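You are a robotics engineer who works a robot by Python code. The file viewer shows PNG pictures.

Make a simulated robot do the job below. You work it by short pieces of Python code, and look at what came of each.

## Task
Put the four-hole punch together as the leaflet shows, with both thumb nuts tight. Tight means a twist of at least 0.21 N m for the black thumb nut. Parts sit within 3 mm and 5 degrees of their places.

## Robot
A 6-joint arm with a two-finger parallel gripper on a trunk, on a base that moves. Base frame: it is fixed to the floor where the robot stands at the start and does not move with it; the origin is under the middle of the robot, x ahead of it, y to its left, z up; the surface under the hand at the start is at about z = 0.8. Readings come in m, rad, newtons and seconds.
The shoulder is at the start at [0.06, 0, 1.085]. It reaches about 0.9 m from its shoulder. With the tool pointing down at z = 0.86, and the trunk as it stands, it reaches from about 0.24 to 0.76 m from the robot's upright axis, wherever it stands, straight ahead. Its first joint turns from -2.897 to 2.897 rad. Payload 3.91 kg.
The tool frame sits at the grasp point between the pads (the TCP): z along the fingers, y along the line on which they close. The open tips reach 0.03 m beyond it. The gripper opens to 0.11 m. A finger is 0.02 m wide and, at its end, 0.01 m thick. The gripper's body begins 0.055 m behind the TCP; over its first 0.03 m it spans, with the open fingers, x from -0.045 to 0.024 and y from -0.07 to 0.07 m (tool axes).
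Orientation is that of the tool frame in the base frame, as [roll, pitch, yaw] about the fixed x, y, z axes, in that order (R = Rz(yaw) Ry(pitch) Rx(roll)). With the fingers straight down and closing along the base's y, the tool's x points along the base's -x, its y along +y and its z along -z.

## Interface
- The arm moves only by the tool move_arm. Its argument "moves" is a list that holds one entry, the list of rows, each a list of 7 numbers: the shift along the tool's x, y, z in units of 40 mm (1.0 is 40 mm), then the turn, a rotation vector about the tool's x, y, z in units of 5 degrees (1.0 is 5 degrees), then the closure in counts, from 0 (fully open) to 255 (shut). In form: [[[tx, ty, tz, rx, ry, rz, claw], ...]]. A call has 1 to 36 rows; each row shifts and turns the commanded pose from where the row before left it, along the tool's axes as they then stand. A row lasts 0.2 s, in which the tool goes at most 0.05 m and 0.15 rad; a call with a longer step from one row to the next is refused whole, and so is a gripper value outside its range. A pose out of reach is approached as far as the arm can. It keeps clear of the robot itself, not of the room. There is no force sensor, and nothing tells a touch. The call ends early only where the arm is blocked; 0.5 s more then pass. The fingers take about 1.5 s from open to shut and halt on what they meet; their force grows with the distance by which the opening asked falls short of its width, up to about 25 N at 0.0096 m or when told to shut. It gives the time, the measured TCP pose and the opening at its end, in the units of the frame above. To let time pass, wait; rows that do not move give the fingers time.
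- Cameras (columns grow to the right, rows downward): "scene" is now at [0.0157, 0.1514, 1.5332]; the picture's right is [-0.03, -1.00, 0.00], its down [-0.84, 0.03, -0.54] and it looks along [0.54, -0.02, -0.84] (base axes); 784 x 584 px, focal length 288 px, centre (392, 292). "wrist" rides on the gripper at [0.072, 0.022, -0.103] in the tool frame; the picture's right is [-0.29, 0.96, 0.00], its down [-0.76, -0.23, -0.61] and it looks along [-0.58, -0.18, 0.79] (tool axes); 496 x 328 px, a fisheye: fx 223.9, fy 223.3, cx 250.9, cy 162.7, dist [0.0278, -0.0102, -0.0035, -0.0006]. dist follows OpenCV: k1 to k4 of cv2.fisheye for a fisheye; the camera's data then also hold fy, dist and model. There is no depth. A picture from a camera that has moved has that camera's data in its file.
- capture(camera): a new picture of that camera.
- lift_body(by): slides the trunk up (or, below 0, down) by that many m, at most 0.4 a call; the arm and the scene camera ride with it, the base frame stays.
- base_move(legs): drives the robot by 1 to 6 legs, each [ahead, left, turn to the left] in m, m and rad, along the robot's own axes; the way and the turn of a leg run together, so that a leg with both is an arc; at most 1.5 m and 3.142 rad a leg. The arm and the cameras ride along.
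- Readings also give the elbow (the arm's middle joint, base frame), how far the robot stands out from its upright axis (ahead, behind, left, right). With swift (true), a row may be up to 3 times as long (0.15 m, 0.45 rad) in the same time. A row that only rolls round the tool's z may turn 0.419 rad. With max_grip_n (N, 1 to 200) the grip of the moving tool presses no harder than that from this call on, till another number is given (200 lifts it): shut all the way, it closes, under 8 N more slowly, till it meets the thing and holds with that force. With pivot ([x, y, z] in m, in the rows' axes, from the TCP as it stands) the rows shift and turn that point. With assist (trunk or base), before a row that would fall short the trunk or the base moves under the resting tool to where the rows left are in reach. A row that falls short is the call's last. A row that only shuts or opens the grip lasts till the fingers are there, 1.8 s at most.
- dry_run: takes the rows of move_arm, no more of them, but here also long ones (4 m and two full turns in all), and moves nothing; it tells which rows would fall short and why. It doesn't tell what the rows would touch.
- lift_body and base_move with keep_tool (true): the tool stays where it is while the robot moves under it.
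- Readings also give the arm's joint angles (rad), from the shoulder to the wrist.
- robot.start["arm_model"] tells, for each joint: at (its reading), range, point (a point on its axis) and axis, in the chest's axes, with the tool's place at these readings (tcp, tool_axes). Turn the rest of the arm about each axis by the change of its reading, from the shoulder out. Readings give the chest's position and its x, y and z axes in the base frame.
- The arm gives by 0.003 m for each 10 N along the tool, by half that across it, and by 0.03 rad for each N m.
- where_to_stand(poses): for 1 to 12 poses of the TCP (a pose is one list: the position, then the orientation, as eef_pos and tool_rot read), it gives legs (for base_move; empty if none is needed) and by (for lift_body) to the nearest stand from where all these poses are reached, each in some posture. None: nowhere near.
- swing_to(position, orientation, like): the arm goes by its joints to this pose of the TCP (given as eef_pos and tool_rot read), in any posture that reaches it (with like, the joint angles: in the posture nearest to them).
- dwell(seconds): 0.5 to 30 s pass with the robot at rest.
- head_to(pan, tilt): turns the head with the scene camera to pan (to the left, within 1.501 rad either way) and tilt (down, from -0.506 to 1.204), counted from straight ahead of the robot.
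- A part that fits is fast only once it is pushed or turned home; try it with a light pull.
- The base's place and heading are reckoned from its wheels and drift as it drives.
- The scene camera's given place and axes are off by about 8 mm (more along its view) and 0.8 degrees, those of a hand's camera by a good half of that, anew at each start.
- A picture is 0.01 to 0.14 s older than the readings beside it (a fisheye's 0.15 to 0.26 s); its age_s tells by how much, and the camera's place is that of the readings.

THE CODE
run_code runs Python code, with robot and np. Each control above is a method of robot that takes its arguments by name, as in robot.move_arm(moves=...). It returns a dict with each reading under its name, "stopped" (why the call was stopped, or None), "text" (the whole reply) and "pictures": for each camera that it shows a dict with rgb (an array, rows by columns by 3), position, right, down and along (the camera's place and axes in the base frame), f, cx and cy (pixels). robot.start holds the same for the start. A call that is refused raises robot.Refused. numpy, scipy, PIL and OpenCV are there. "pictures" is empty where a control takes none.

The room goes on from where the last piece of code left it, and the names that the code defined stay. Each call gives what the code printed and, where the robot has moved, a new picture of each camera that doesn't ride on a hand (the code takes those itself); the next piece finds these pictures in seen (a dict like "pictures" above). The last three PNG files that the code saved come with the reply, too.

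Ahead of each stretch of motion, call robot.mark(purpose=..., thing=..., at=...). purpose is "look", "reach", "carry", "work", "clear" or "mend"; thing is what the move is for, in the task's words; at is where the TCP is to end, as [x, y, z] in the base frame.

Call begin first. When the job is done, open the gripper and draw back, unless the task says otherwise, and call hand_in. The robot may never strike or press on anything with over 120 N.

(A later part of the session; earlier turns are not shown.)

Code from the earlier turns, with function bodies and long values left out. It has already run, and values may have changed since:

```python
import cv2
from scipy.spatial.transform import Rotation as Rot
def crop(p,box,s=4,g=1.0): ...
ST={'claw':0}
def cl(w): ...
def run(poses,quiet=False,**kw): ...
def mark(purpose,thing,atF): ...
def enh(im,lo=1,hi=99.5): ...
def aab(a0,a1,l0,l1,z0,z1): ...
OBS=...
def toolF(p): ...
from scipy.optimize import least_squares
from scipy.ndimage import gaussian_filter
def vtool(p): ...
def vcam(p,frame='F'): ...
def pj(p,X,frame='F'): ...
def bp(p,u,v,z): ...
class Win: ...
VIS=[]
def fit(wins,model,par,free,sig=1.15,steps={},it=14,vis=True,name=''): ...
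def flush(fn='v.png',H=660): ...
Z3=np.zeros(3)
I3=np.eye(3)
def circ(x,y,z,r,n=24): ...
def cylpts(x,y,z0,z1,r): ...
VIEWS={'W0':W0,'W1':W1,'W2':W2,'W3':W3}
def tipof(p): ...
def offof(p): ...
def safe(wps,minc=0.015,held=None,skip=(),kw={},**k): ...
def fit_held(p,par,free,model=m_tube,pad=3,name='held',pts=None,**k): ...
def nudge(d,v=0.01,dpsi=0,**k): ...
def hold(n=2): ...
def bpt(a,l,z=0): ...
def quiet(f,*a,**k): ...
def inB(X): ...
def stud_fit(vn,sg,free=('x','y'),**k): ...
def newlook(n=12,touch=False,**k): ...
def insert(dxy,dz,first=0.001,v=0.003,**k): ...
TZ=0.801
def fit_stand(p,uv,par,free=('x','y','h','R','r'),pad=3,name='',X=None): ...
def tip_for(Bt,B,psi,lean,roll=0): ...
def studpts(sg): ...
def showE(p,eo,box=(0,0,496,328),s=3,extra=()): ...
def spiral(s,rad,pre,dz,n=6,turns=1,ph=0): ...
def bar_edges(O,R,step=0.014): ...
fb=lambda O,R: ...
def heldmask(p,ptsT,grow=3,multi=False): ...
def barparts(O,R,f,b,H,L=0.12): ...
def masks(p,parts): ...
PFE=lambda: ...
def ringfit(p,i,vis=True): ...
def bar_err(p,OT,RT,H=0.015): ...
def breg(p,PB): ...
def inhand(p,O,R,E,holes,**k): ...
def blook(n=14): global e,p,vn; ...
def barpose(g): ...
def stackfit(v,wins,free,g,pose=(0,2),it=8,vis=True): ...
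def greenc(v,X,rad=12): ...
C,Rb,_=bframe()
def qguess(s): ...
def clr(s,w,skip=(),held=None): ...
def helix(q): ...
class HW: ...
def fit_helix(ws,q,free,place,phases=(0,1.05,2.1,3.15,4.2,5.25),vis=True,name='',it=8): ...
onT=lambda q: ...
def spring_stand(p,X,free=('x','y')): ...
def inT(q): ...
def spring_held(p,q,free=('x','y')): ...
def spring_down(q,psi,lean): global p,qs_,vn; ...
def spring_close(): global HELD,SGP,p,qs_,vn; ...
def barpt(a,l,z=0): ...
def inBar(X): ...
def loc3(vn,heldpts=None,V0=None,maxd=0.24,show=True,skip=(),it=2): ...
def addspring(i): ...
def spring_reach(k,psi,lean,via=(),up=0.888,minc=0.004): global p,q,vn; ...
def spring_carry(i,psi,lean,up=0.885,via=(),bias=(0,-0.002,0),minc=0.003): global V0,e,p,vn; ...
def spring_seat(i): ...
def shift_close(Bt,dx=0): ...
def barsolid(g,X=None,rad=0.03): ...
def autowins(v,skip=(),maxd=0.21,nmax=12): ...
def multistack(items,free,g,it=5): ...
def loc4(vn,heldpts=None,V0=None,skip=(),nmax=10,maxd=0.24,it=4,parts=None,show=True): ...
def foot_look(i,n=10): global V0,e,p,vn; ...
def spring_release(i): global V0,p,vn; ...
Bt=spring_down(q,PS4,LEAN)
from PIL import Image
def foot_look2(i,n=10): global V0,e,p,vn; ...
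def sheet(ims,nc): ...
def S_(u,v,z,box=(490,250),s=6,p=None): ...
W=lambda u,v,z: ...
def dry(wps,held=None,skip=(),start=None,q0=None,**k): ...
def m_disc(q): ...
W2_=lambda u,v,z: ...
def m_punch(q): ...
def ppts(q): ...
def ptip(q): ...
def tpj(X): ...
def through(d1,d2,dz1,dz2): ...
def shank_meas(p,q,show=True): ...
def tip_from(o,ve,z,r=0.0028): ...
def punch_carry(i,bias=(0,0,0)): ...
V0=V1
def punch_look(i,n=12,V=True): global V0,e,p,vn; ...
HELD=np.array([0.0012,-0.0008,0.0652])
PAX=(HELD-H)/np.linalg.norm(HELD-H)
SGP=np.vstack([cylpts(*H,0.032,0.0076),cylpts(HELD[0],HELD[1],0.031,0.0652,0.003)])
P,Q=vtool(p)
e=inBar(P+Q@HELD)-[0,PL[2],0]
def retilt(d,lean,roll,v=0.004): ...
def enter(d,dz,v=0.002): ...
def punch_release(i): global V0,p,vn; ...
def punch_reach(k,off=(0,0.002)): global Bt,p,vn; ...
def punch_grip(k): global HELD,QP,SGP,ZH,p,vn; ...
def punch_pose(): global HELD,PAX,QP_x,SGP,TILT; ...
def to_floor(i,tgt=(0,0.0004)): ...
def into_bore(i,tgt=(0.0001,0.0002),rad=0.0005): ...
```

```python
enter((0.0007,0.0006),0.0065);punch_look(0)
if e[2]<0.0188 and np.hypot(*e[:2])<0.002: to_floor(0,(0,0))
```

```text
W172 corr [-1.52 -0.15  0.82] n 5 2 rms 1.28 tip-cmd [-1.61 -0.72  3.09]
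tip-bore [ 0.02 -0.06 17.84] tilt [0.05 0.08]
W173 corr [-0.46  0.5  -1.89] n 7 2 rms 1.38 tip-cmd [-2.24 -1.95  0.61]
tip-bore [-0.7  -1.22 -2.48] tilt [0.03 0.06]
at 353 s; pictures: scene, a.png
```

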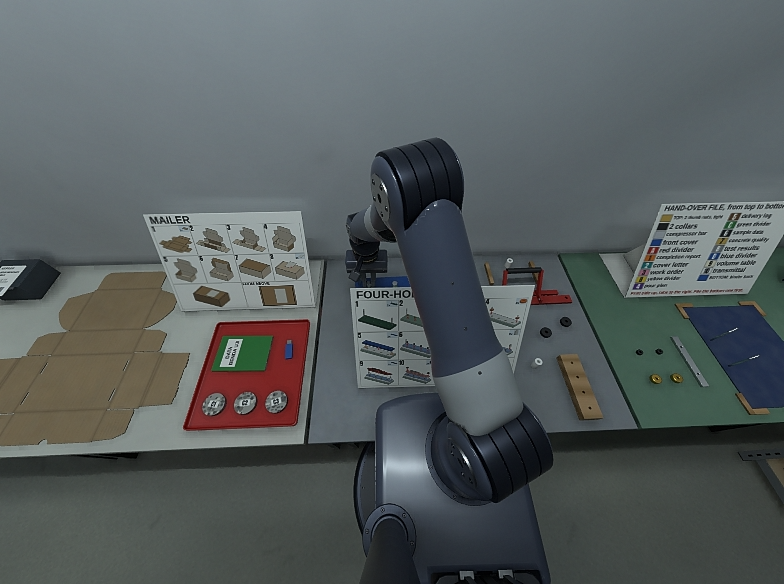

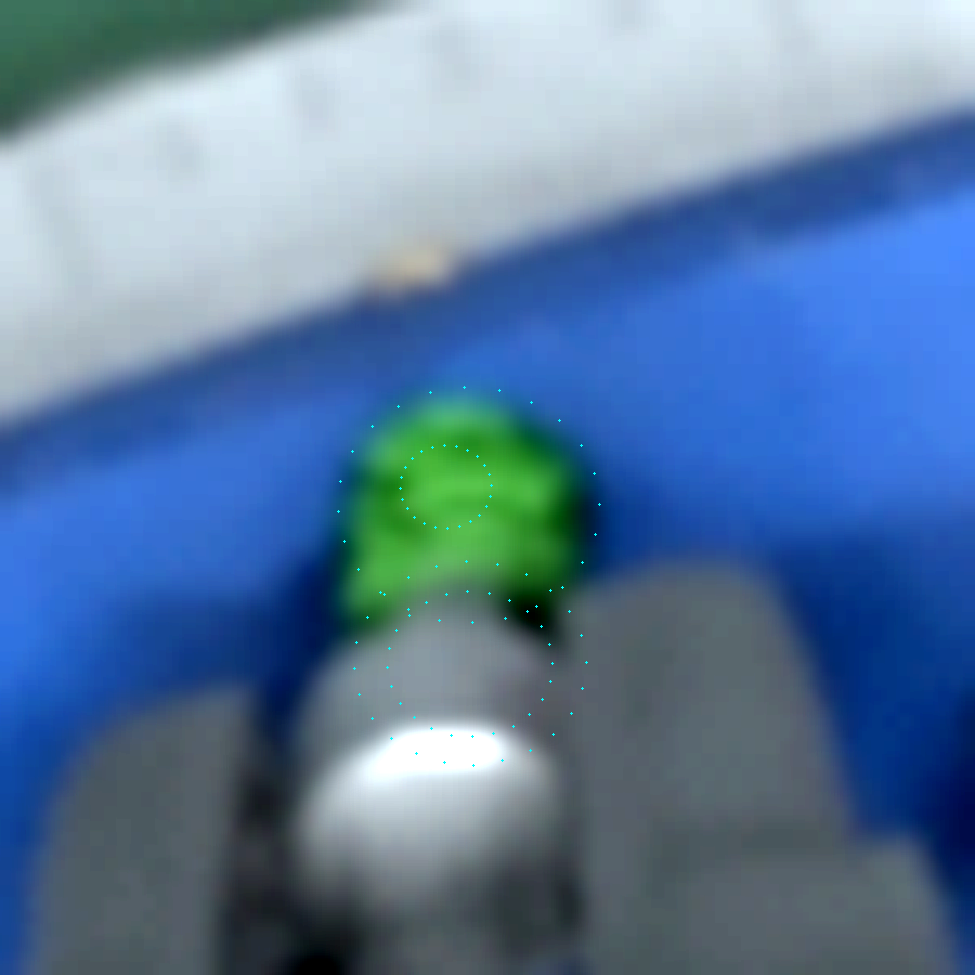

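```python
into_bore(0,tgt=(-0.0001,-0.0001))
if e[2]<-0.005:
    insert([0,0],0.003,first=0.001,v=0.002);punch_look(0)
    if e[2]<-0.0075:
        insert([0,0],e[2]+0.012,first=0.001,v=0.003);punch_release(0)
```

```text
W174 corr [-0.45  0.74 -2.3 ] n 7 2 rms 1.39 tip-cmd [-1.2  -1.49 -0.1 ]
tip-bore [ 1.01  0.19 -8.01] tilt [ 0.12 -0.14]
W175 corr [-1.12 -0.04 -2.14] n 7 2 rms 1.37 tip-cmd [-1.54 -1.   -1.54]
tip-bore [  0.75   0.72 -12.45] tilt [ 0.21 -0.09]
W176 corr [-1.28  0.87 -3.15] n 7 2 rms 1.23 tip-cmd [-2.35 -0.34 -1.12]
head x=0.6354 y=0.1509 rms 2.64
head top-bore [-1.21  1.19 31.5 ]
at 357 s; pictures: scene, a.png, b.png
```

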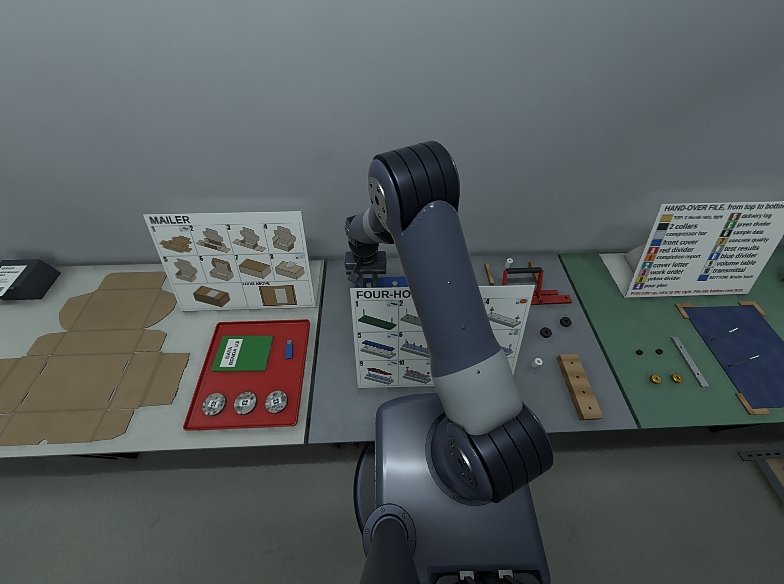

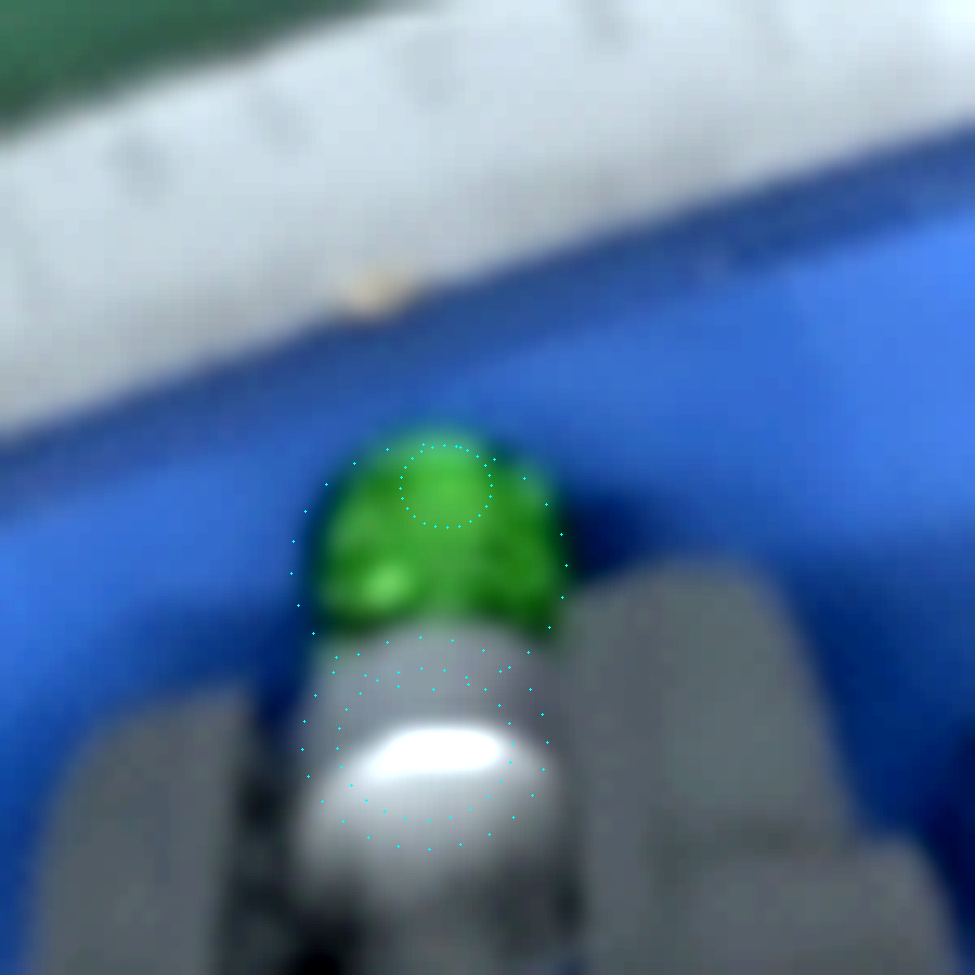

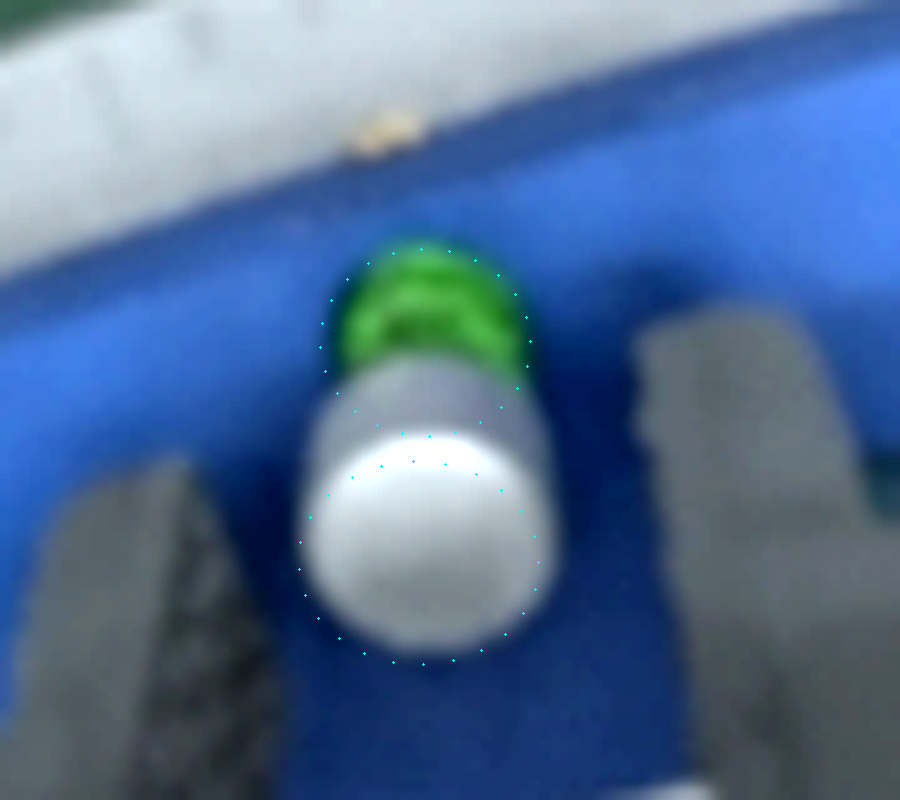

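```python
VIS.clear()
for k in ['W139','W140','W141','W143','W106','W82','W85']:
    v=VIEWS[k];X=np.array([0.763,-0.33,TZ+0.036]);u=pj(v,X)
    if not(10<u[0]<486 and 5<u[1]<235): continue
    g=v['rgb'].astype(float).sum(2);x0,y0=int(u[0]),int(u[1]);w=gaussian_filter(g,1.5)[y0-10:y0+11,x0-10:x0+11];j=np.unravel_index(w.argmax(),w.shape);uv=(x0-10+j[1],y0-10+j[0])
    print(k,u.round(1),uv,np.linalg.norm(vcam(v)[0]-X).round(3));fit_stand(v,uv,dict(h=0.036,R=0.0098,r=0.0042),free=('x','y'),name=k)
flush('b.png')
```

```text
W139 [127.2 213.1] (np.int64(126), np.int64(211)) 0.381
W139 x=0.7635 y=-0.3265 rms 4.91
W140 [124.5 214.1] (np.int64(124), np.int64(211)) 0.379
W140 x=0.7624 y=-0.3257 rms 5.21
W141 [119.5 225.3] (np.int64(119), np.int64(222)) 0.365
W141 x=0.7617 y=-0.3241 rms 5.58
W143 [117.1 231.2] (np.int64(116), np.int64(228)) 0.362
W143 x=0.7615 y=-0.3251 rms 6.10
W106 [118.6 223.1] (np.int64(123), np.int64(222)) 0.361
W106 x=0.7601 y=-0.3232 rms 5.68
W82 [338.7 208.6] (np.int64(331), np.int64(198)) 0.36
W82 x=0.7519 y=-0.2942 rms 1.15
W85 [340.2 212.7] (np.int64(330), np.int64(202)) 0.35
W85 x=0.7463 y=-0.2947 rms 1.90
at 357 s; pictures: b.png
```

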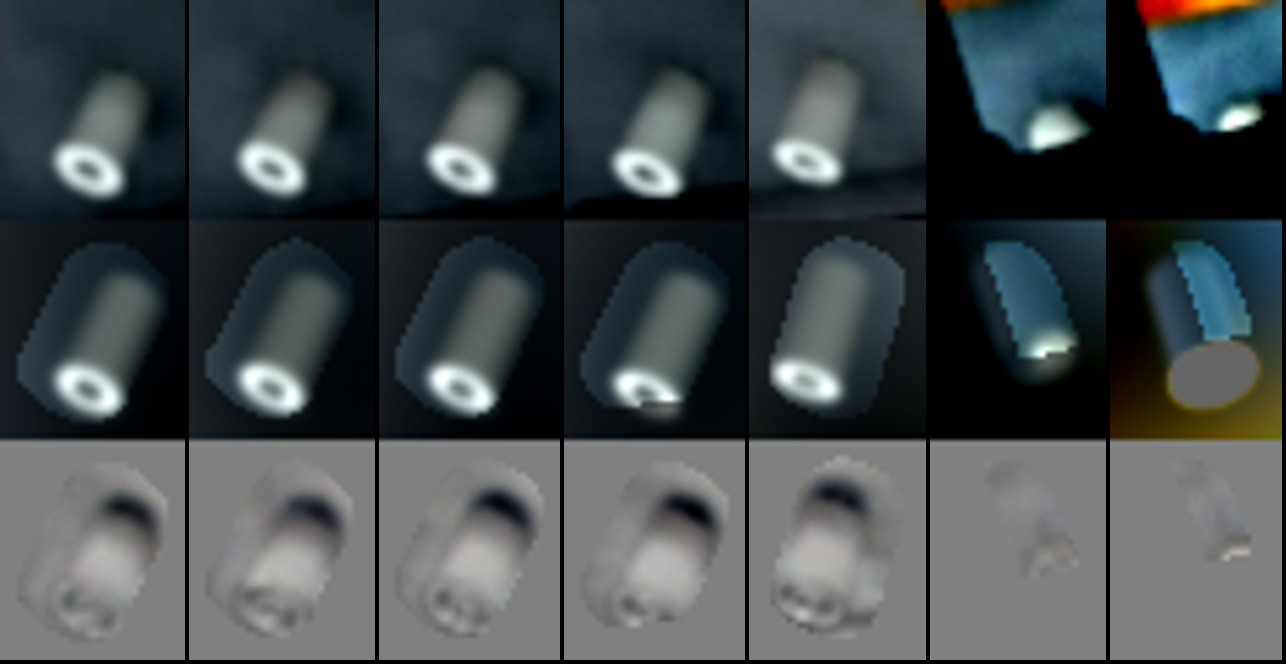

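```python
VIS.clear()
for k,uv in [('W139',(126,211)),('W141',(119,222)),('W106',(123,222))]:
    fit_stand(VIEWS[k],uv,dict(h=0.032,R=0.0098,r=0.0042),free=('x','y','h'),name=k)
for k in ['W79','W80','W37','W38','W135','W136','W145','W157','W167']:
    v=VIEWS[k];X=np.array([0.404,-0.324,TZ+0.032]);u=pj(v,X)
    g=v['rgb'].astype(float).sum(2);x0,y0=int(u[0]),int(u[1]);w=gaussian_filter(g,4)[y0-10:y0+11,x0-10:x0+11];j=np.unravel_index(w.argmax(),w.shape);uv=(x0-10+j[1],y0-10+j[0])
    fit_stand(v,uv,dict(h=0.032,R=0.01,r=0.0043),free=('x','y','h','R','r'),name=k)
VIS[:]=VIS[:7];flush('b.png')
OBS['stickA']=aab(0.675,0.765,-0.275,-0.245,TZ,TZ+0.014);OBS['stickB']=aab(0.69,0.78,-0.44,-0.40,TZ,TZ+0.014)
for lean in (0,-5,-9,-12): print(lean,clr((0.764,-0.33,0.818,0,lean,0),0.036)[:2])
```

```text
W139 x=0.7719 y=-0.3379 h=0.02703 rms 2.07
W141 x=0.7704 y=-0.3363 h=0.02767 rms 2.30
W106 x=0.7721 y=-0.3380 h=0.02726 rms 3.09
W79 x=0.4017 y=-0.3186 h=0.03599 R=0.01240 r=0.00634 rms 11.19
W80 x=0.4005 y=-0.3179 h=0.03645 R=0.01228 r=0.00625 rms 11.92
W37 x=0.4067 y=-0.3271 h=0.02593 R=0.01046 r=0.00443 rms 2.42
W38 x=0.4094 y=-0.3273 h=0.02705 R=0.00974 r=0.00517 rms 5.65
W135 x=0.4035 y=-0.3264 h=0.03730 R=0.00971 r=0.00404 rms 3.28
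W136 x=0.3966 y=-0.3264 h=0.04085 R=0.00832 r=0.00507 rms 11.33
W145 x=0.4144 y=-0.3165 h=0.02069 R=0.01099 r=0.00452 rms 5.35
W157 x=0.4025 y=-0.3235 h=0.03210 R=0.01074 r=0.00545 rms 6.29
W167 x=0.3830 y=-0.3372 h=0.03156 R=0.00993 r=0.01030 rms 3.84
0 (np.float64(-0.005916162412893895), [(np.float64(-0.005916162412893895), 'wrist', 'wall'), (np.float64(8.383758710610312e-05), 'fore', 'wall')])
-5 (np.float64(0.008581850369037802), [(np.float64(0.008581850369037802), 'body', 'wall'), (np.float64(0.0145670117528433), 'wrist', 'wall')])
-9 (np.float64(0.014852912635010429), [(np.float64(0.014852912635010429), 'body', 'wall'), (np.float64(0.02347802425416475), 'body', 'handle')])
-12 (np.float64(0.0188838391065558), [(np.float64(0.0188838391065558), 'body', 'handle'), (np.float64(0.01965763978767765), 'body', 'wall')])
at 357 s; pictures: b.png
```

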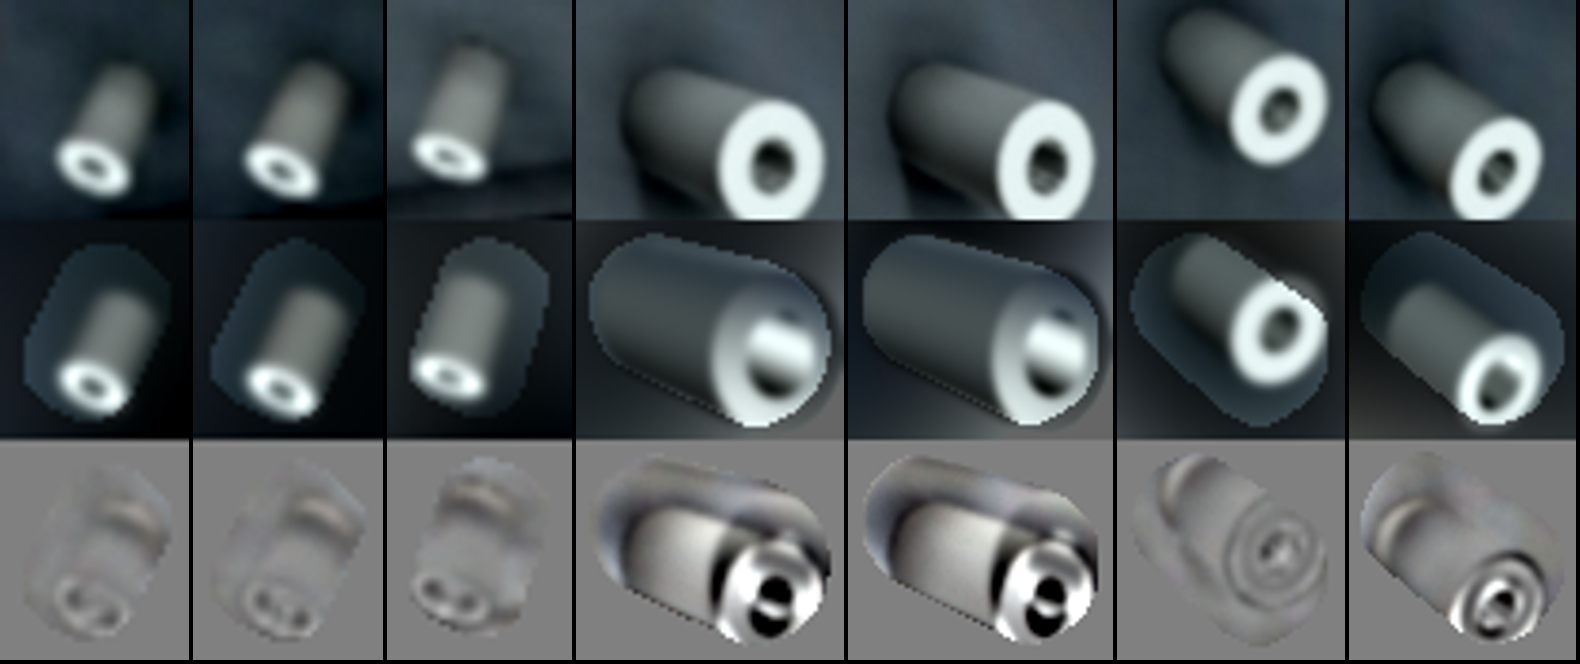

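```python
from scipy import ndimage as ndi
def ring_uv(v,X,rad=26):
    u=pj(v,X);g=v['rgb'].astype(float).sum(2);x0,y0=int(u[0]),int(u[1]);xa,ya=max(x0-rad,0),max(y0-rad,0);w=g[ya:y0+rad+1,xa:x0+rad+1]
    w=ndi.zoom(w,4,order=3,grid_mode=True,mode='nearest');th=0.5*(np.percentile(w,99.5)+np.median(w));lab,n=ndi.label(w>th);k=np.argmax(np.bincount(lab.ravel())[1:])+1;m=ndi.binary_fill_holes(lab==k);yy,xx=np.nonzero(m)
    return np.array([xa+(xx.mean()+0.5)/4-0.5,ya+(yy.mean()+0.5)/4-0.5]),m.sum()/16
def triang(obs_,X0):
    r=least_squares(lambda X:np.concatenate([pj(VIEWS[k],X)-u for k,u in obs_]),X0,x_scale=1e-3);return r.x,r.fun.round(1)
X0=np.array([0.404,-0.324,0.834]);o=[(k,ring_uv(VIEWS[k],X0)[0]) for k in ['W79','W80','W37','W38','W135','W136','W138','W145','W146','W157','W167']];SL1,res=triang(o,X0);print(SL1,SL1[2]-TZ,res)
X0=np.array([0.765,-0.33,0.834]);o=[(k,ring_uv(VIEWS[k],X0,12)[0]) for k in ['W139','W140','W141','W106']]
for k,u in o: print(k,bp(VIEWS[k],*u,SL1[2]))
```

```text
[ 0.4052 -0.3241  0.8294] 0.028419229686810432 [-0.4 -1.4 -0.9 -1.7 -0.4 -1.1 -2.8 -2.3 -2.2 -2.  -3.2 -0.7 -2.1 -1.4 -2.9 -1.7 -1.4 -1.8 -1.2 -0.7  8.6 20.5]
W139 [ 0.7697 -0.3353  0.8294]
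W140 [ 0.7685 -0.3345  0.8294]
W141 [ 0.7686 -0.3341  0.8294]
W106 [ 0.7692 -0.335   0.8294]
at 357 s; pictures: none, as the robot has not moved
```

```python
X0=np.array([0.404,-0.324,0.834]);o=[(k,ring_uv(VIEWS[k],X0)[0]) for k in ['W79','W80','W37','W38','W135','W136','W138','W145','W146','W157']];SL1,res=triang(o,X0);print(SL1,SL1[2]-TZ,res)
X0=np.array([0.765,-0.33,0.834]);o=[(k,ring_uv(VIEWS[k],X0,12)[0]) for k in ['W139','W140','W141','W106']]
SL2=np.mean([bp(VIEWS[k],*u,SL1[2]) for k,u in o],0);print(SL2)
for lean in (-7,-9,-11): print(lean,clr((SL2[0],SL2[1],0.818,0,lean,0),0.036)[:2],clr((*bpt(0.025,0.15,0.05),0,lean,0),0.03,skip=('studL',))[:2],clr((*bpt(0.025,-0.15,0.05),0,lean,0),0.03,skip=('studR',))[:2])
```

```text
[ 0.4045 -0.3238  0.8325] 0.03152346604700795 [ 1.5 -0.6  1.7 -0.6  0.9  0.4 -1.1 -0.4 -0.3 -1.6 -0.9 -0.  -0.8 -1.3 -0.9 -0.3 -0.1 -1.2  0.5  1. ]
[ 0.7657 -0.3303  0.8325]
-7 (np.float64(0.010016964482686075), [(np.float64(0.010016964482686075), 'body', 'wall'), (np.float64(0.021045564097380613), 'wrist', 'wall')]) (np.float64(0.005906792333248649), [(np.float64(0.005906792333248649), 'fing', 'spr0'), (np.float64(0.017281236530304687), 'fing', 'stack')]) (np.float64(0.007980714495116364), [(np.float64(0.007980714495116364), 'fing', 'spr3'), (np.float64(0.01727852269857979), 'fing', 'stack')])
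-9 (np.float64(0.013173449378066637), [(np.float64(0.013173449378066637), 'body', 'wall'), (np.float64(0.025058611745515633), 'body', 'handle')]) (np.float64(0.005394806653448254), [(np.float64(0.005394806653448254), 'fing', 'spr0'), (np.float64(0.016935585415627917), 'fing', 'stack')]) (np.float64(0.007481491368706521), [(np.float64(0.007481491368706521), 'fing', 'spr3'), (np.float64(0.016935561337148262), 'fing', 'stack')])
-11 (np.float64(0.016367915751563267), [(np.float64(0.016367915751563267), 'body', 'wall'), (np.float64(0.02199958241184368), 'body', 'handle')]) (np.float64(0.004924940083617546), [(np.float64(0.004924940083617546), 'fing', 'spr0'), (np.float64(0.016591894252631766), 'fing', 'stack')]) (np.float64(0.007015983382715585), [(np.float64(0.007015983382715585), 'fing', 'spr3'), (np.float64(0.016591878587954988), 'fing', 'stack')])
at 357 s; pictures: none, as the robot has not moved
```

```python
OBS['SL2']=aab(SL2[0]-0.01,SL2[0]+0.01,SL2[1]-0.01,SL2[1]+0.01,TZ,0.833)
OBS['SL1']=aab(SL1[0]-0.01,SL1[0]+0.01,SL1[1]-0.01,SL1[1]+0.01,TZ,0.833)
s0=ST['s'].copy();mark('reach','white sleeve',(SL2[0]-0.005,SL2[1],0.85))
wps=[(s0[0]-0.002,s0[1],0.935,0,0,0),(0.70,-0.12,0.95,0,-5,0),(SL2[0]-0.008,SL2[1],0.93,0,-10,0),(SL2[0]-0.003,SL2[1],0.851,0,-10,0)]
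r=safe(wps,minc=0.005,blend=[0.025,0.08,0.04],claw=cl(0.038),claw_at=0.3);run(hold(1),quiet=True)
vn=newlook(12);p=VIEWS[vn];print(vn,tipof(p),offof(p));VIS.clear()
uv,ar=ring_uv(p,SL2);qs=fit_stand(p,uv,dict(h=0.032,R=0.01,r=0.0043),free=('x','y','R','r'),name='SL2')
flush('b.png');enh(crop(p,(0,0,496,328),2.2)).save('a.png')
```

```text
rows 15 ik 0.0000 lim 0.80 fing/studL 10@0, fing/spr0 10@0, body/wall 18@14, fing/SL2 19@14
t 360.4 meas [ 0.7588 -0.3322  0.8794] err mm [ 1.3 -1.9 -1.1] rot err [0.37 0.37 0.04] open 0.0377 q [0.471, 1.272, 0.0, 0.841, 0.106, 0.881, -0.534]
W177 [ 0.763  -0.3305  0.8492] [ 0.0004 -0.0002 -0.0018]
SL2 x=0.7530 y=-0.3284 R=0.01153 r=0.00302 rms 3.55
at 361 s; pictures: scene, b.png, a.png
```

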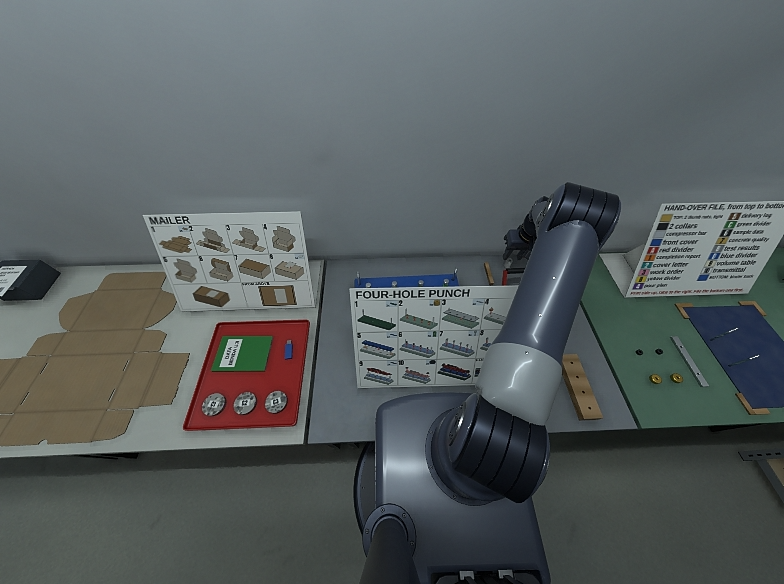

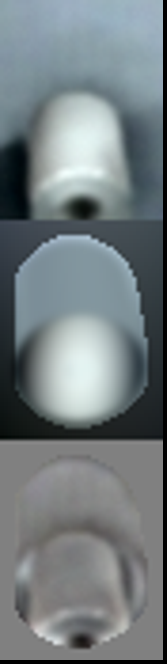

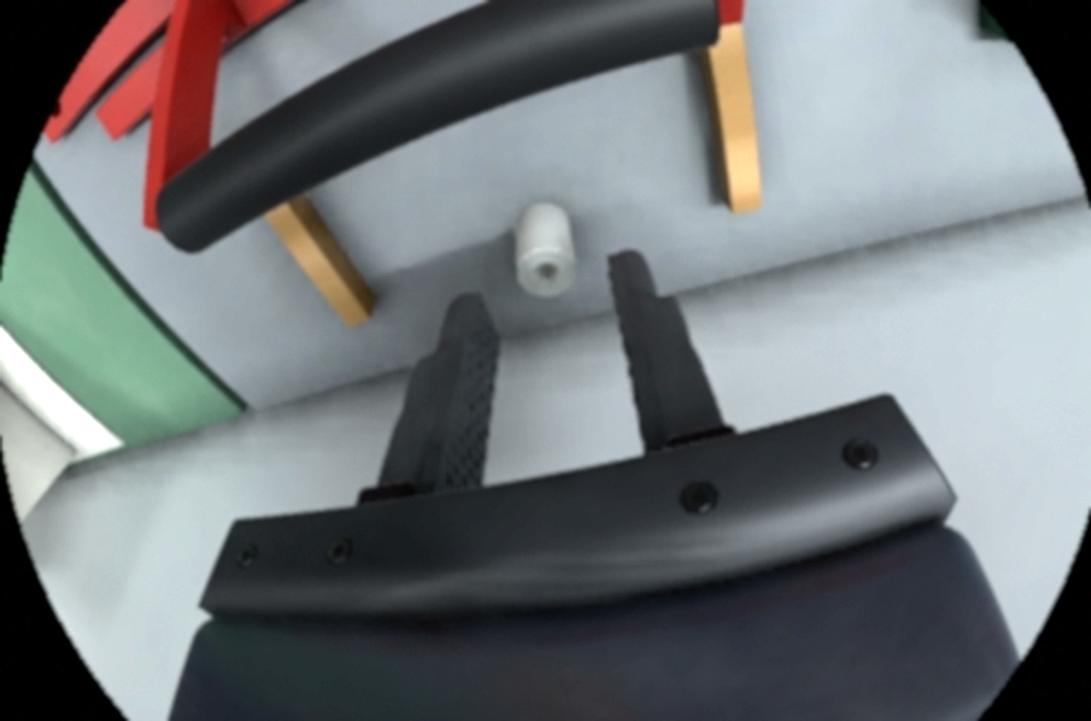

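```python
VIS.clear();qs=fit_stand(p,(248.3,122.5),dict(h=0.032,R=0.01,r=0.0043),free=('x','y','R','r','h'),name='SL2');qs=fit_stand(p,(248.3,122.5),dict(h=0.032,R=0.01,r=0.0043),free=('x','y','R','r'),name='SL2');flush('b.png')
A,res=triang([('W139',np.array([123,413])/2),(vn,np.array([178,212])/2.2)],np.array([0.69,-0.41,0.88]));print(A,res)
B,res=triang([('W139',np.array([213,391])/2),(vn,np.array([716,12])/2.2)],np.array([0.69,-0.28,0.88]));print(B,res)
o,_=vcam(p);M=(A+B)/2;print('cam',o,'dist',np.linalg.norm(np.cross(o-A,(B-A)/np.linalg.norm(B-A))))
sheet([enh(crop(VIEWS['W139'],(20,60,200,230),4)),enh(crop(VIEWS['W106'],(20,60,200,230),4))],2).save('a.png')
```

```text
SL2 x=0.7703 y=-0.3325 R=0.01135 r=0.00361 h=0.02715 rms 2.14
SL2 x=0.7676 y=-0.3324 R=0.00998 r=0.00429 rms 2.77
[ 0.6866 -0.3916  0.8818] [-0.2 -0.1  0.1  0. ]
[ 0.6879 -0.2817  0.8807] [-0. -0.  0.  0.]
cam [ 0.6707 -0.3096  0.9644] dist 0.08512017737565156
at 361 s; pictures: b.png, a.png
```

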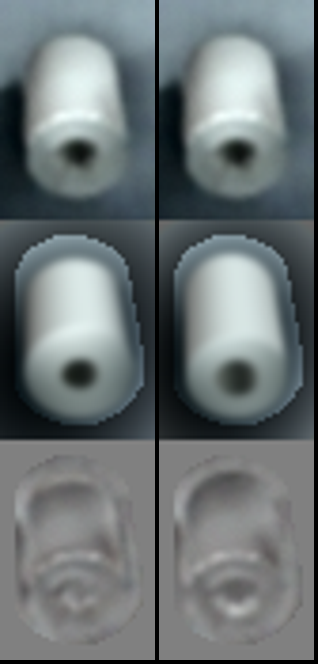

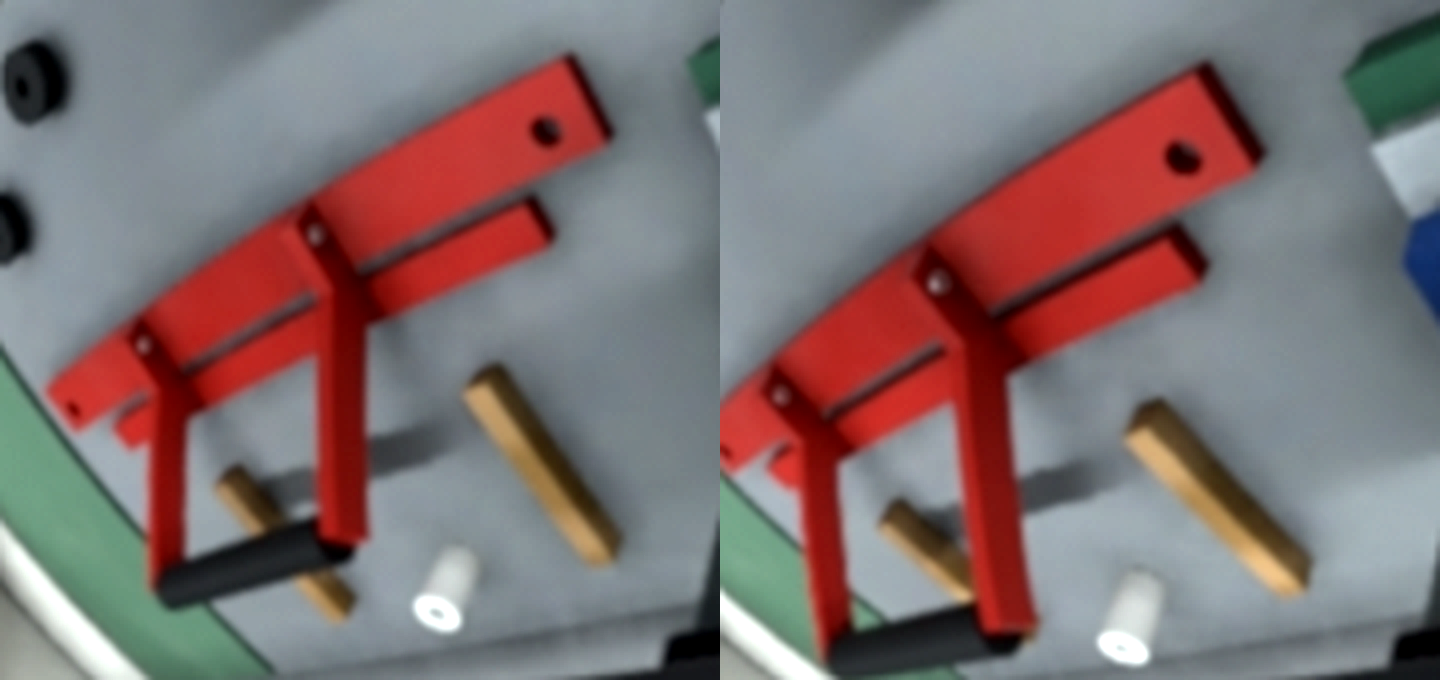

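```python
SLP=dict(h=0.032,R=0.01,r=0.0043)
SL2=np.array([qs['x'],qs['y'],0.833]);OBS['SL2']=aab(SL2[0]-0.01,SL2[0]+0.01,SL2[1]-0.01,SL2[1]+0.01,TZ,0.833)
r=safe([(SL2[0]+0.0005,SL2[1]+0.001,0.8195,0,-10,0)],minc=0.003,v=0.014);run(hold(1),quiet=True)
def sleeve_look(X):
    global vn,p,qs,Bt
    vn=newlook(12);p=VIEWS[vn];VIS.clear();qs=fit_stand(p,None,SLP,free=('x','y'),X=X,name='sleeve');qs=fit_stand(p,None,SLP,free=('x','y'),X=[qs['x'],qs['y']],name='sleeve')
    P,Q=vtool(p);Bt=Q.T@(np.array([qs['x'],qs['y'],TZ+0.032])-P);print('top in tool',(Bt*1000).round(2),offof(p))
    showE(p,[],(200,80,300,175),9,[circ(qs['x'],qs['y'],TZ+z,r_) for z,r_ in((0,0.01),(0.032,0.01),(0.032,0.0043))]).save('a.png')
sleeve_look(SL2)
```

```text
rows 4 ik 0.0000 lim 0.72 fing/SL2 8@1, body/wall 12@3, body/handle 26@3, fing/stickA 28@3
t 362.5 meas [ 0.7616 -0.3314  0.85  ] err mm [-1.2  0.   1. ] rot err [0.43 0.32 0.05] open 0.0377 q [0.466, 1.337, 0.0, 0.801, 0.108, 0.855, -0.532]
sleeve x=0.7677 y=-0.3336 rms 3.76
sleeve x=0.7677 y=-0.3336 rms 3.64
top in tool [-2.41 -2.91 17.5 ] [-0.0007  0.0009  0.0008]
at 363 s; pictures: scene, a.png
```

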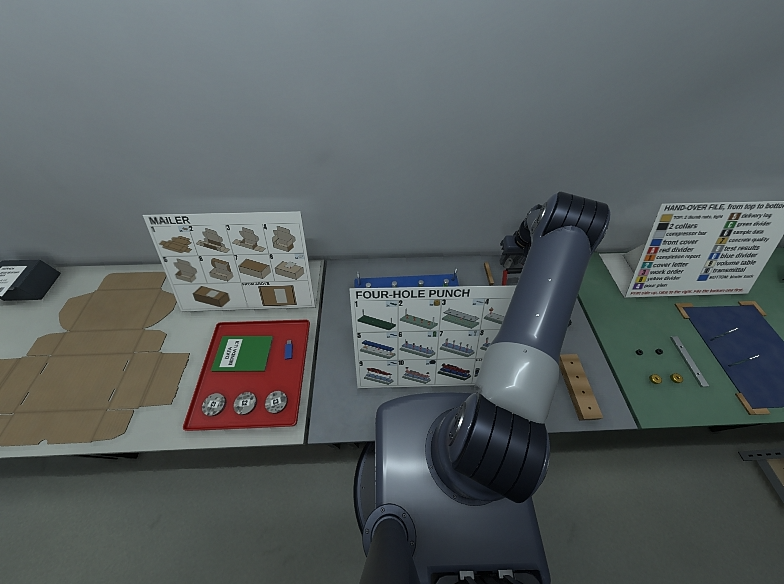

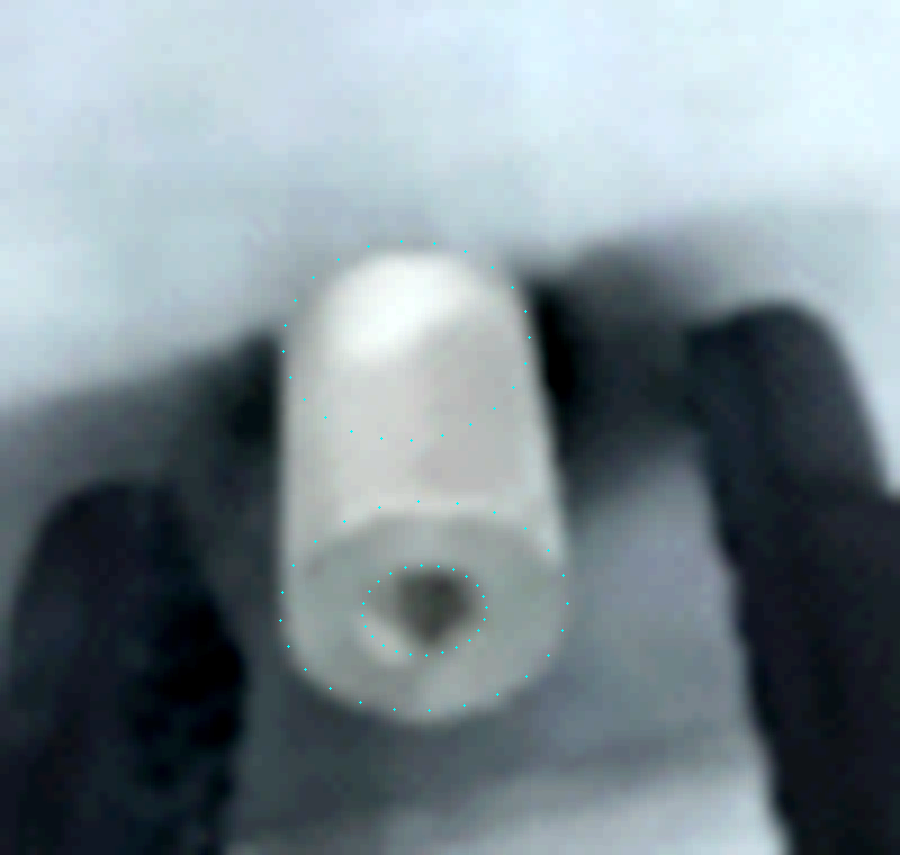

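```python
def sleeve_grip(lean,force=12):
    global vn,p,QS,HELD,SGP,PAX
    if abs(Bt[1]+0.0006)>0.0009:
        d=ST['R']@[0,Bt[1]+0.0006,0];d[2]=0;nudge(d,v=0.006,quiet=True)
    r=run([(ST['p'],ST['R'],255)],max_grip_n=force,quiet=True);run(hold(1),quiet=True);print('open',r['opening'])
    vn=newlook(12);p=VIEWS[vn];VIS.clear();P,Q=vtool(p)
    QS=dict(SLP,x=Bt[0],y=-0.0006,z=Bt[2],lean=lean,roll=0);sleeve_held()
def sax(q): return Rot.from_euler('y',-q['lean'],degrees=True).as_matrix()@Rot.from_euler('x',q['roll'],degrees=True).as_matrix()
def sleeve_held(free=('x','y')):
    global QS,HELD,SGP,PAX
    O=np.array([QS['x'],QS['y'],QS['z']]);pts=O+cylpts(0,0,0,0.032,0.01)@sax(QS).T
    QS=fit_held(p,QS,list(free),pts=pts);O=np.array([QS['x'],QS['y'],QS['z']]);PAX=sax(QS)[:,2];HELD=O+0.032*PAX;SGP=O+cylpts(0,0,0,0.032,0.01)@sax(QS).T;print('foot',(HELD*1000).round(2))
    im=np.array(enh(crop(p,(200,80,300,175),9,0.8)))
    for u in (tpj(O+np.vstack([circ(0,0,0,0.01),circ(0,0,0,0.0043),circ(0,0,0.032,0.01)])@sax(QS).T)-[200,80]+0.5)*9-0.5: cv2.circle(im,(int(u[0]),int(u[1])),1,(0,255,255),-1)
    Image.fromarray(im).save('a.png')
sleeve_grip(-10.2);print(Q.T@[0,0,-1.],PAX)
```

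```text
open 0.0189
held x=-0.00267 y=-0.00078 rms 3.61
foot [ 3.   -0.78 48.99]
[-0.0148 -0.0356  0.9993] [0.1771 0.     0.9842]
at 366 s; pictures: scene, a.png
```

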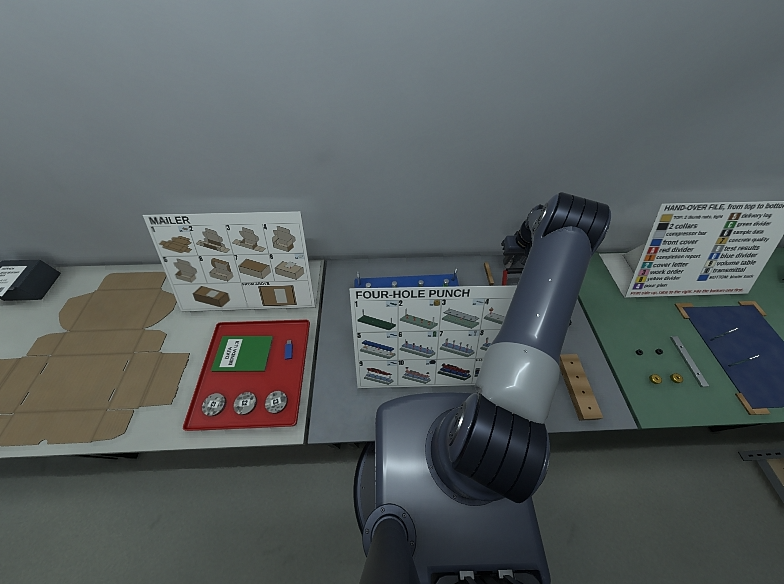

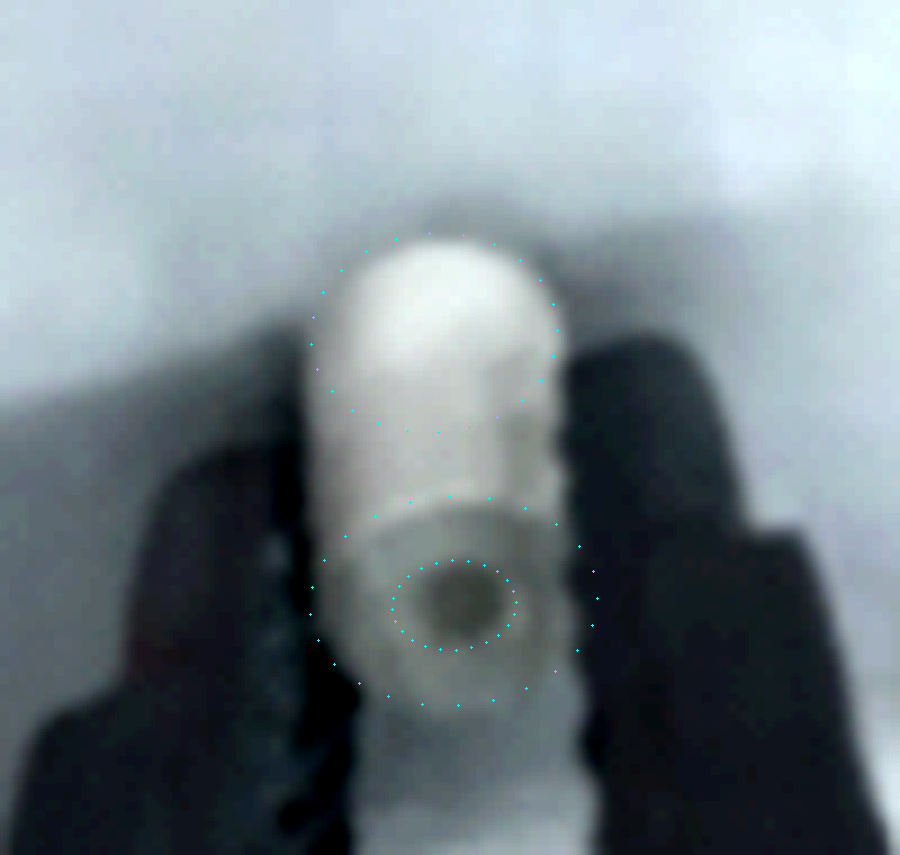

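```python
VIS.clear()
for k in ['W159','W160','W147','W150']: stud_fit(k,1,vis=False)
for k in ['W147','W150','W152','W159']: stud_fit(k,-1,vis=False)
QS['x']-=0.0004;O=np.array([QS['x'],QS['y'],QS['z']]);HELD=O+0.032*PAX
del OBS['SL2']
def sleeve_carry(sg,lean,via,bias=(-0.0012,-0.0006,0.0005)):
    s0=ST['s'].copy();s=tip_for(bpt(0.025,0.15*sg,0.095+0.007)-bias,HELD,0,lean)
    mark('carry','white sleeve',bpt(0.025,0.15*sg,0.08))
    wps=[(s0[0]-0.004,s0[1],0.93,0,lean,0),*via,(s[0],s[1],0.965,0,lean,0),s]
    r=safe(wps,minc=0.004,held=SGP,blend=[0.04]+[0.07]*len(via)+[0.02]);run(hold(1),quiet=True)
def stud_look(sg,V=True,n=12,show=True):
    global vn,p,V0,e
    vn=newlook(n);p=VIEWS[vn];P,Q=toolF(p)
    heldmask(p,SGP);addm=[studpts(sg)]
    V0=loc4(vn,SGP,V0 if V else None,skip=(0 if sg>0 else 3,));P,Q=vtool(p);e=inB(P+Q@HELD)-[0.025,0.15*sg,0.095];print('foot-stud',(e*1000).round(2),'tilt',np.degrees((Q@PAX)[:2]).round(2))
    showE(p,[],(200,50,300,165),9,[circ(*bpt(0.025,0.15*sg,z),0.004) for z in(0.031,0.06,0.075)]+[circ(*bpt(0.025,0.15*sg,0.095),0.0032),circ(*(P+Q@HELD),0.01)]).save('a.png')
sleeve_carry(1,-10,[(0.70,-0.15,0.965,0,-10,0)]);stud_look(1,V=False)
```

```text
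W159 stud top [-2.15 -0.76  0.  ] R 3.00 rms 0.66
W160 stud top [-2.42 -0.4   0.  ] R 3.00 rms 0.80
W147 stud top [-1.68 -0.99  0.  ] R 3.00 rms 4.18
W150 stud top [-2.01 -0.98  0.  ] R 3.00 rms 4.09
W147 stud top [-2.79  1.42  0.  ] R 3.00 rms 1.47
W150 stud top [-2.82  1.25  0.  ] R 3.00 rms 1.98
W152 stud top [-2.21  2.4   0.  ] R 3.00 rms 3.33
W159 stud top [-2.    3.25  0.  ] R 3.00 rms 3.15
rows 16 ik 0.0000 lim 0.75 held/studL 7@15, body/wall 13@0, fing/studL 25@15, held/studR 31@7
t 370.0 meas [0.6571 0.1799 0.9724] err mm [-0.  -1.8  2.4] rot err [0.2  0.09 0.24] open 0.0189 q [-0.487, 0.859, 0.0, 1.377, -0.113, 0.754, 0.56]
W180 corr [-1.22 -0.11  0.32] n 3 1 rms 0.82 tip-cmd [-2.33 -1.62  1.56]
foot-stud [-1.17 -0.87  8.06] tilt [-0.21  0.29]
at 370 s; pictures: scene, a.png
```

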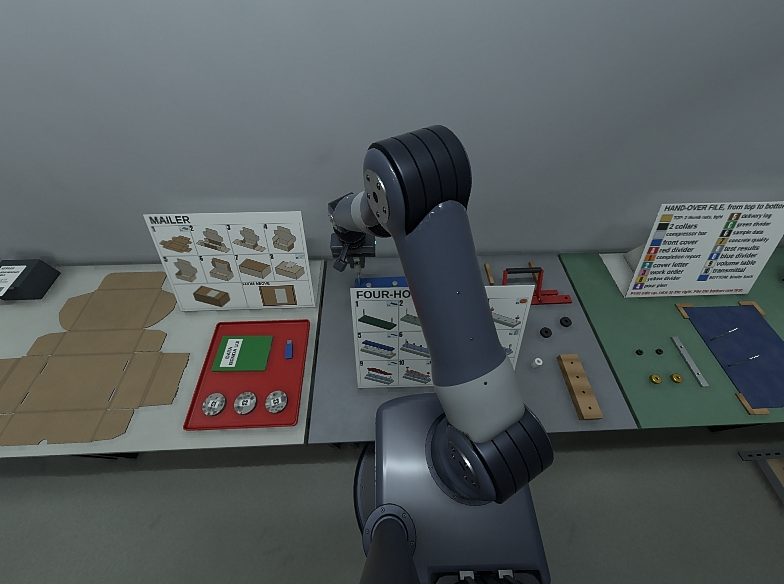

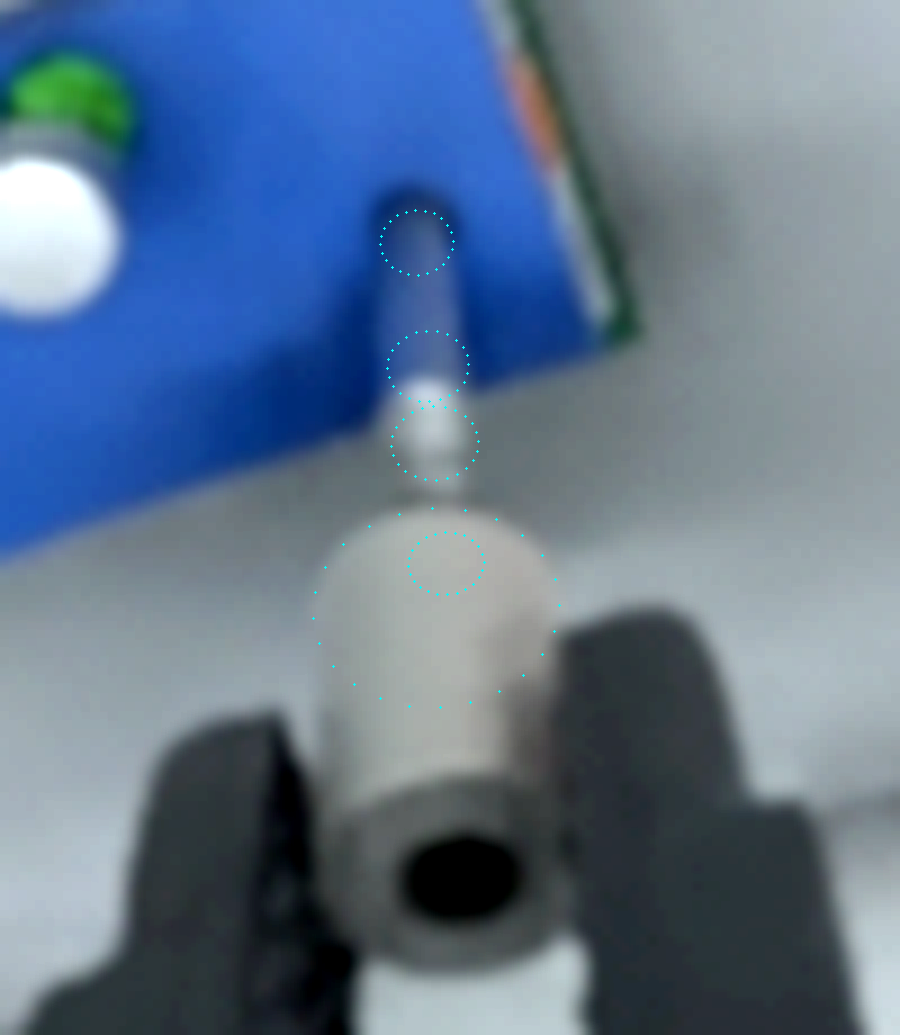

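```python
V0=loc4(vn,SGP,V0,skip=(0,),maxd=0.30);P,Q=vtool(p);print(inB(P+Q@HELD)*1000)
print('bar hole model',(inB(barpt(0.025,0.15))*1000).round(2))
def m_sb(q): return [(('c',q['x'],q['y'],q['z']-0.02,q['z'],0.02),[('c',q['x'],q['y'],0,2,q['r'])],Z3,I3),(('c',q['x']+q['dx'],q['y']+q['dy'],q['z']-0.02,q['z']+0.07,0.004),[],Z3,I3)]
def stud_base(p,sg,free=('x','y','r')):
    X=barpt(0.025,0.15*sg);q=dict(x=X[0],y=X[1],z=X[2],r=0.0047,dx=0,dy=0)
    for _ in range(2): q=quiet(fit,[Win(p,cylpts(q['x'],q['y'],X[2],X[2]+0.012,0.005),pad=3)],m_sb,q,list(free))
    Y=np.array([q['x'],q['y'],q['z']]);print('stud base',((inB(Y)-[0.025,0.15*sg,0])*1000).round(2),'r %.2f rms %.2f'%(q['r']*1000,q['rms']));return Y
VIS.clear();Y=stud_base(p,1)
for k in ['W159','W160']: stud_base(VIEWS[k],1)
sleeve_held();sleeve_held(('x','y','lean','roll'))
flush('b.png')
```

```text
W180 corr [-0.78  0.01  0.61] n 8 1 rms 0.92 tip-cmd [-1.89 -1.5   1.86]
[ 24.2694 149.2278 103.3526]
bar hole model [ 23.38 150.68  30.85]
stud base [-1.45  0.83 30.85] r 4.22 rms 2.64
stud base [-0.88  0.2  30.85] r 4.27 rms 3.05
stud base [-1.36  0.27 30.85] r 4.13 rms 3.14
held x=-0.00306 y=-0.00052 rms 3.40
foot [ 2.61 -0.52 48.99]
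held x=-0.00308 y=-0.00042 lean=-10.5376 roll=1.0848 rms 3.41
foot [ 2.77 -1.03 48.95]
at 370 s; pictures: a.png, b.png
```

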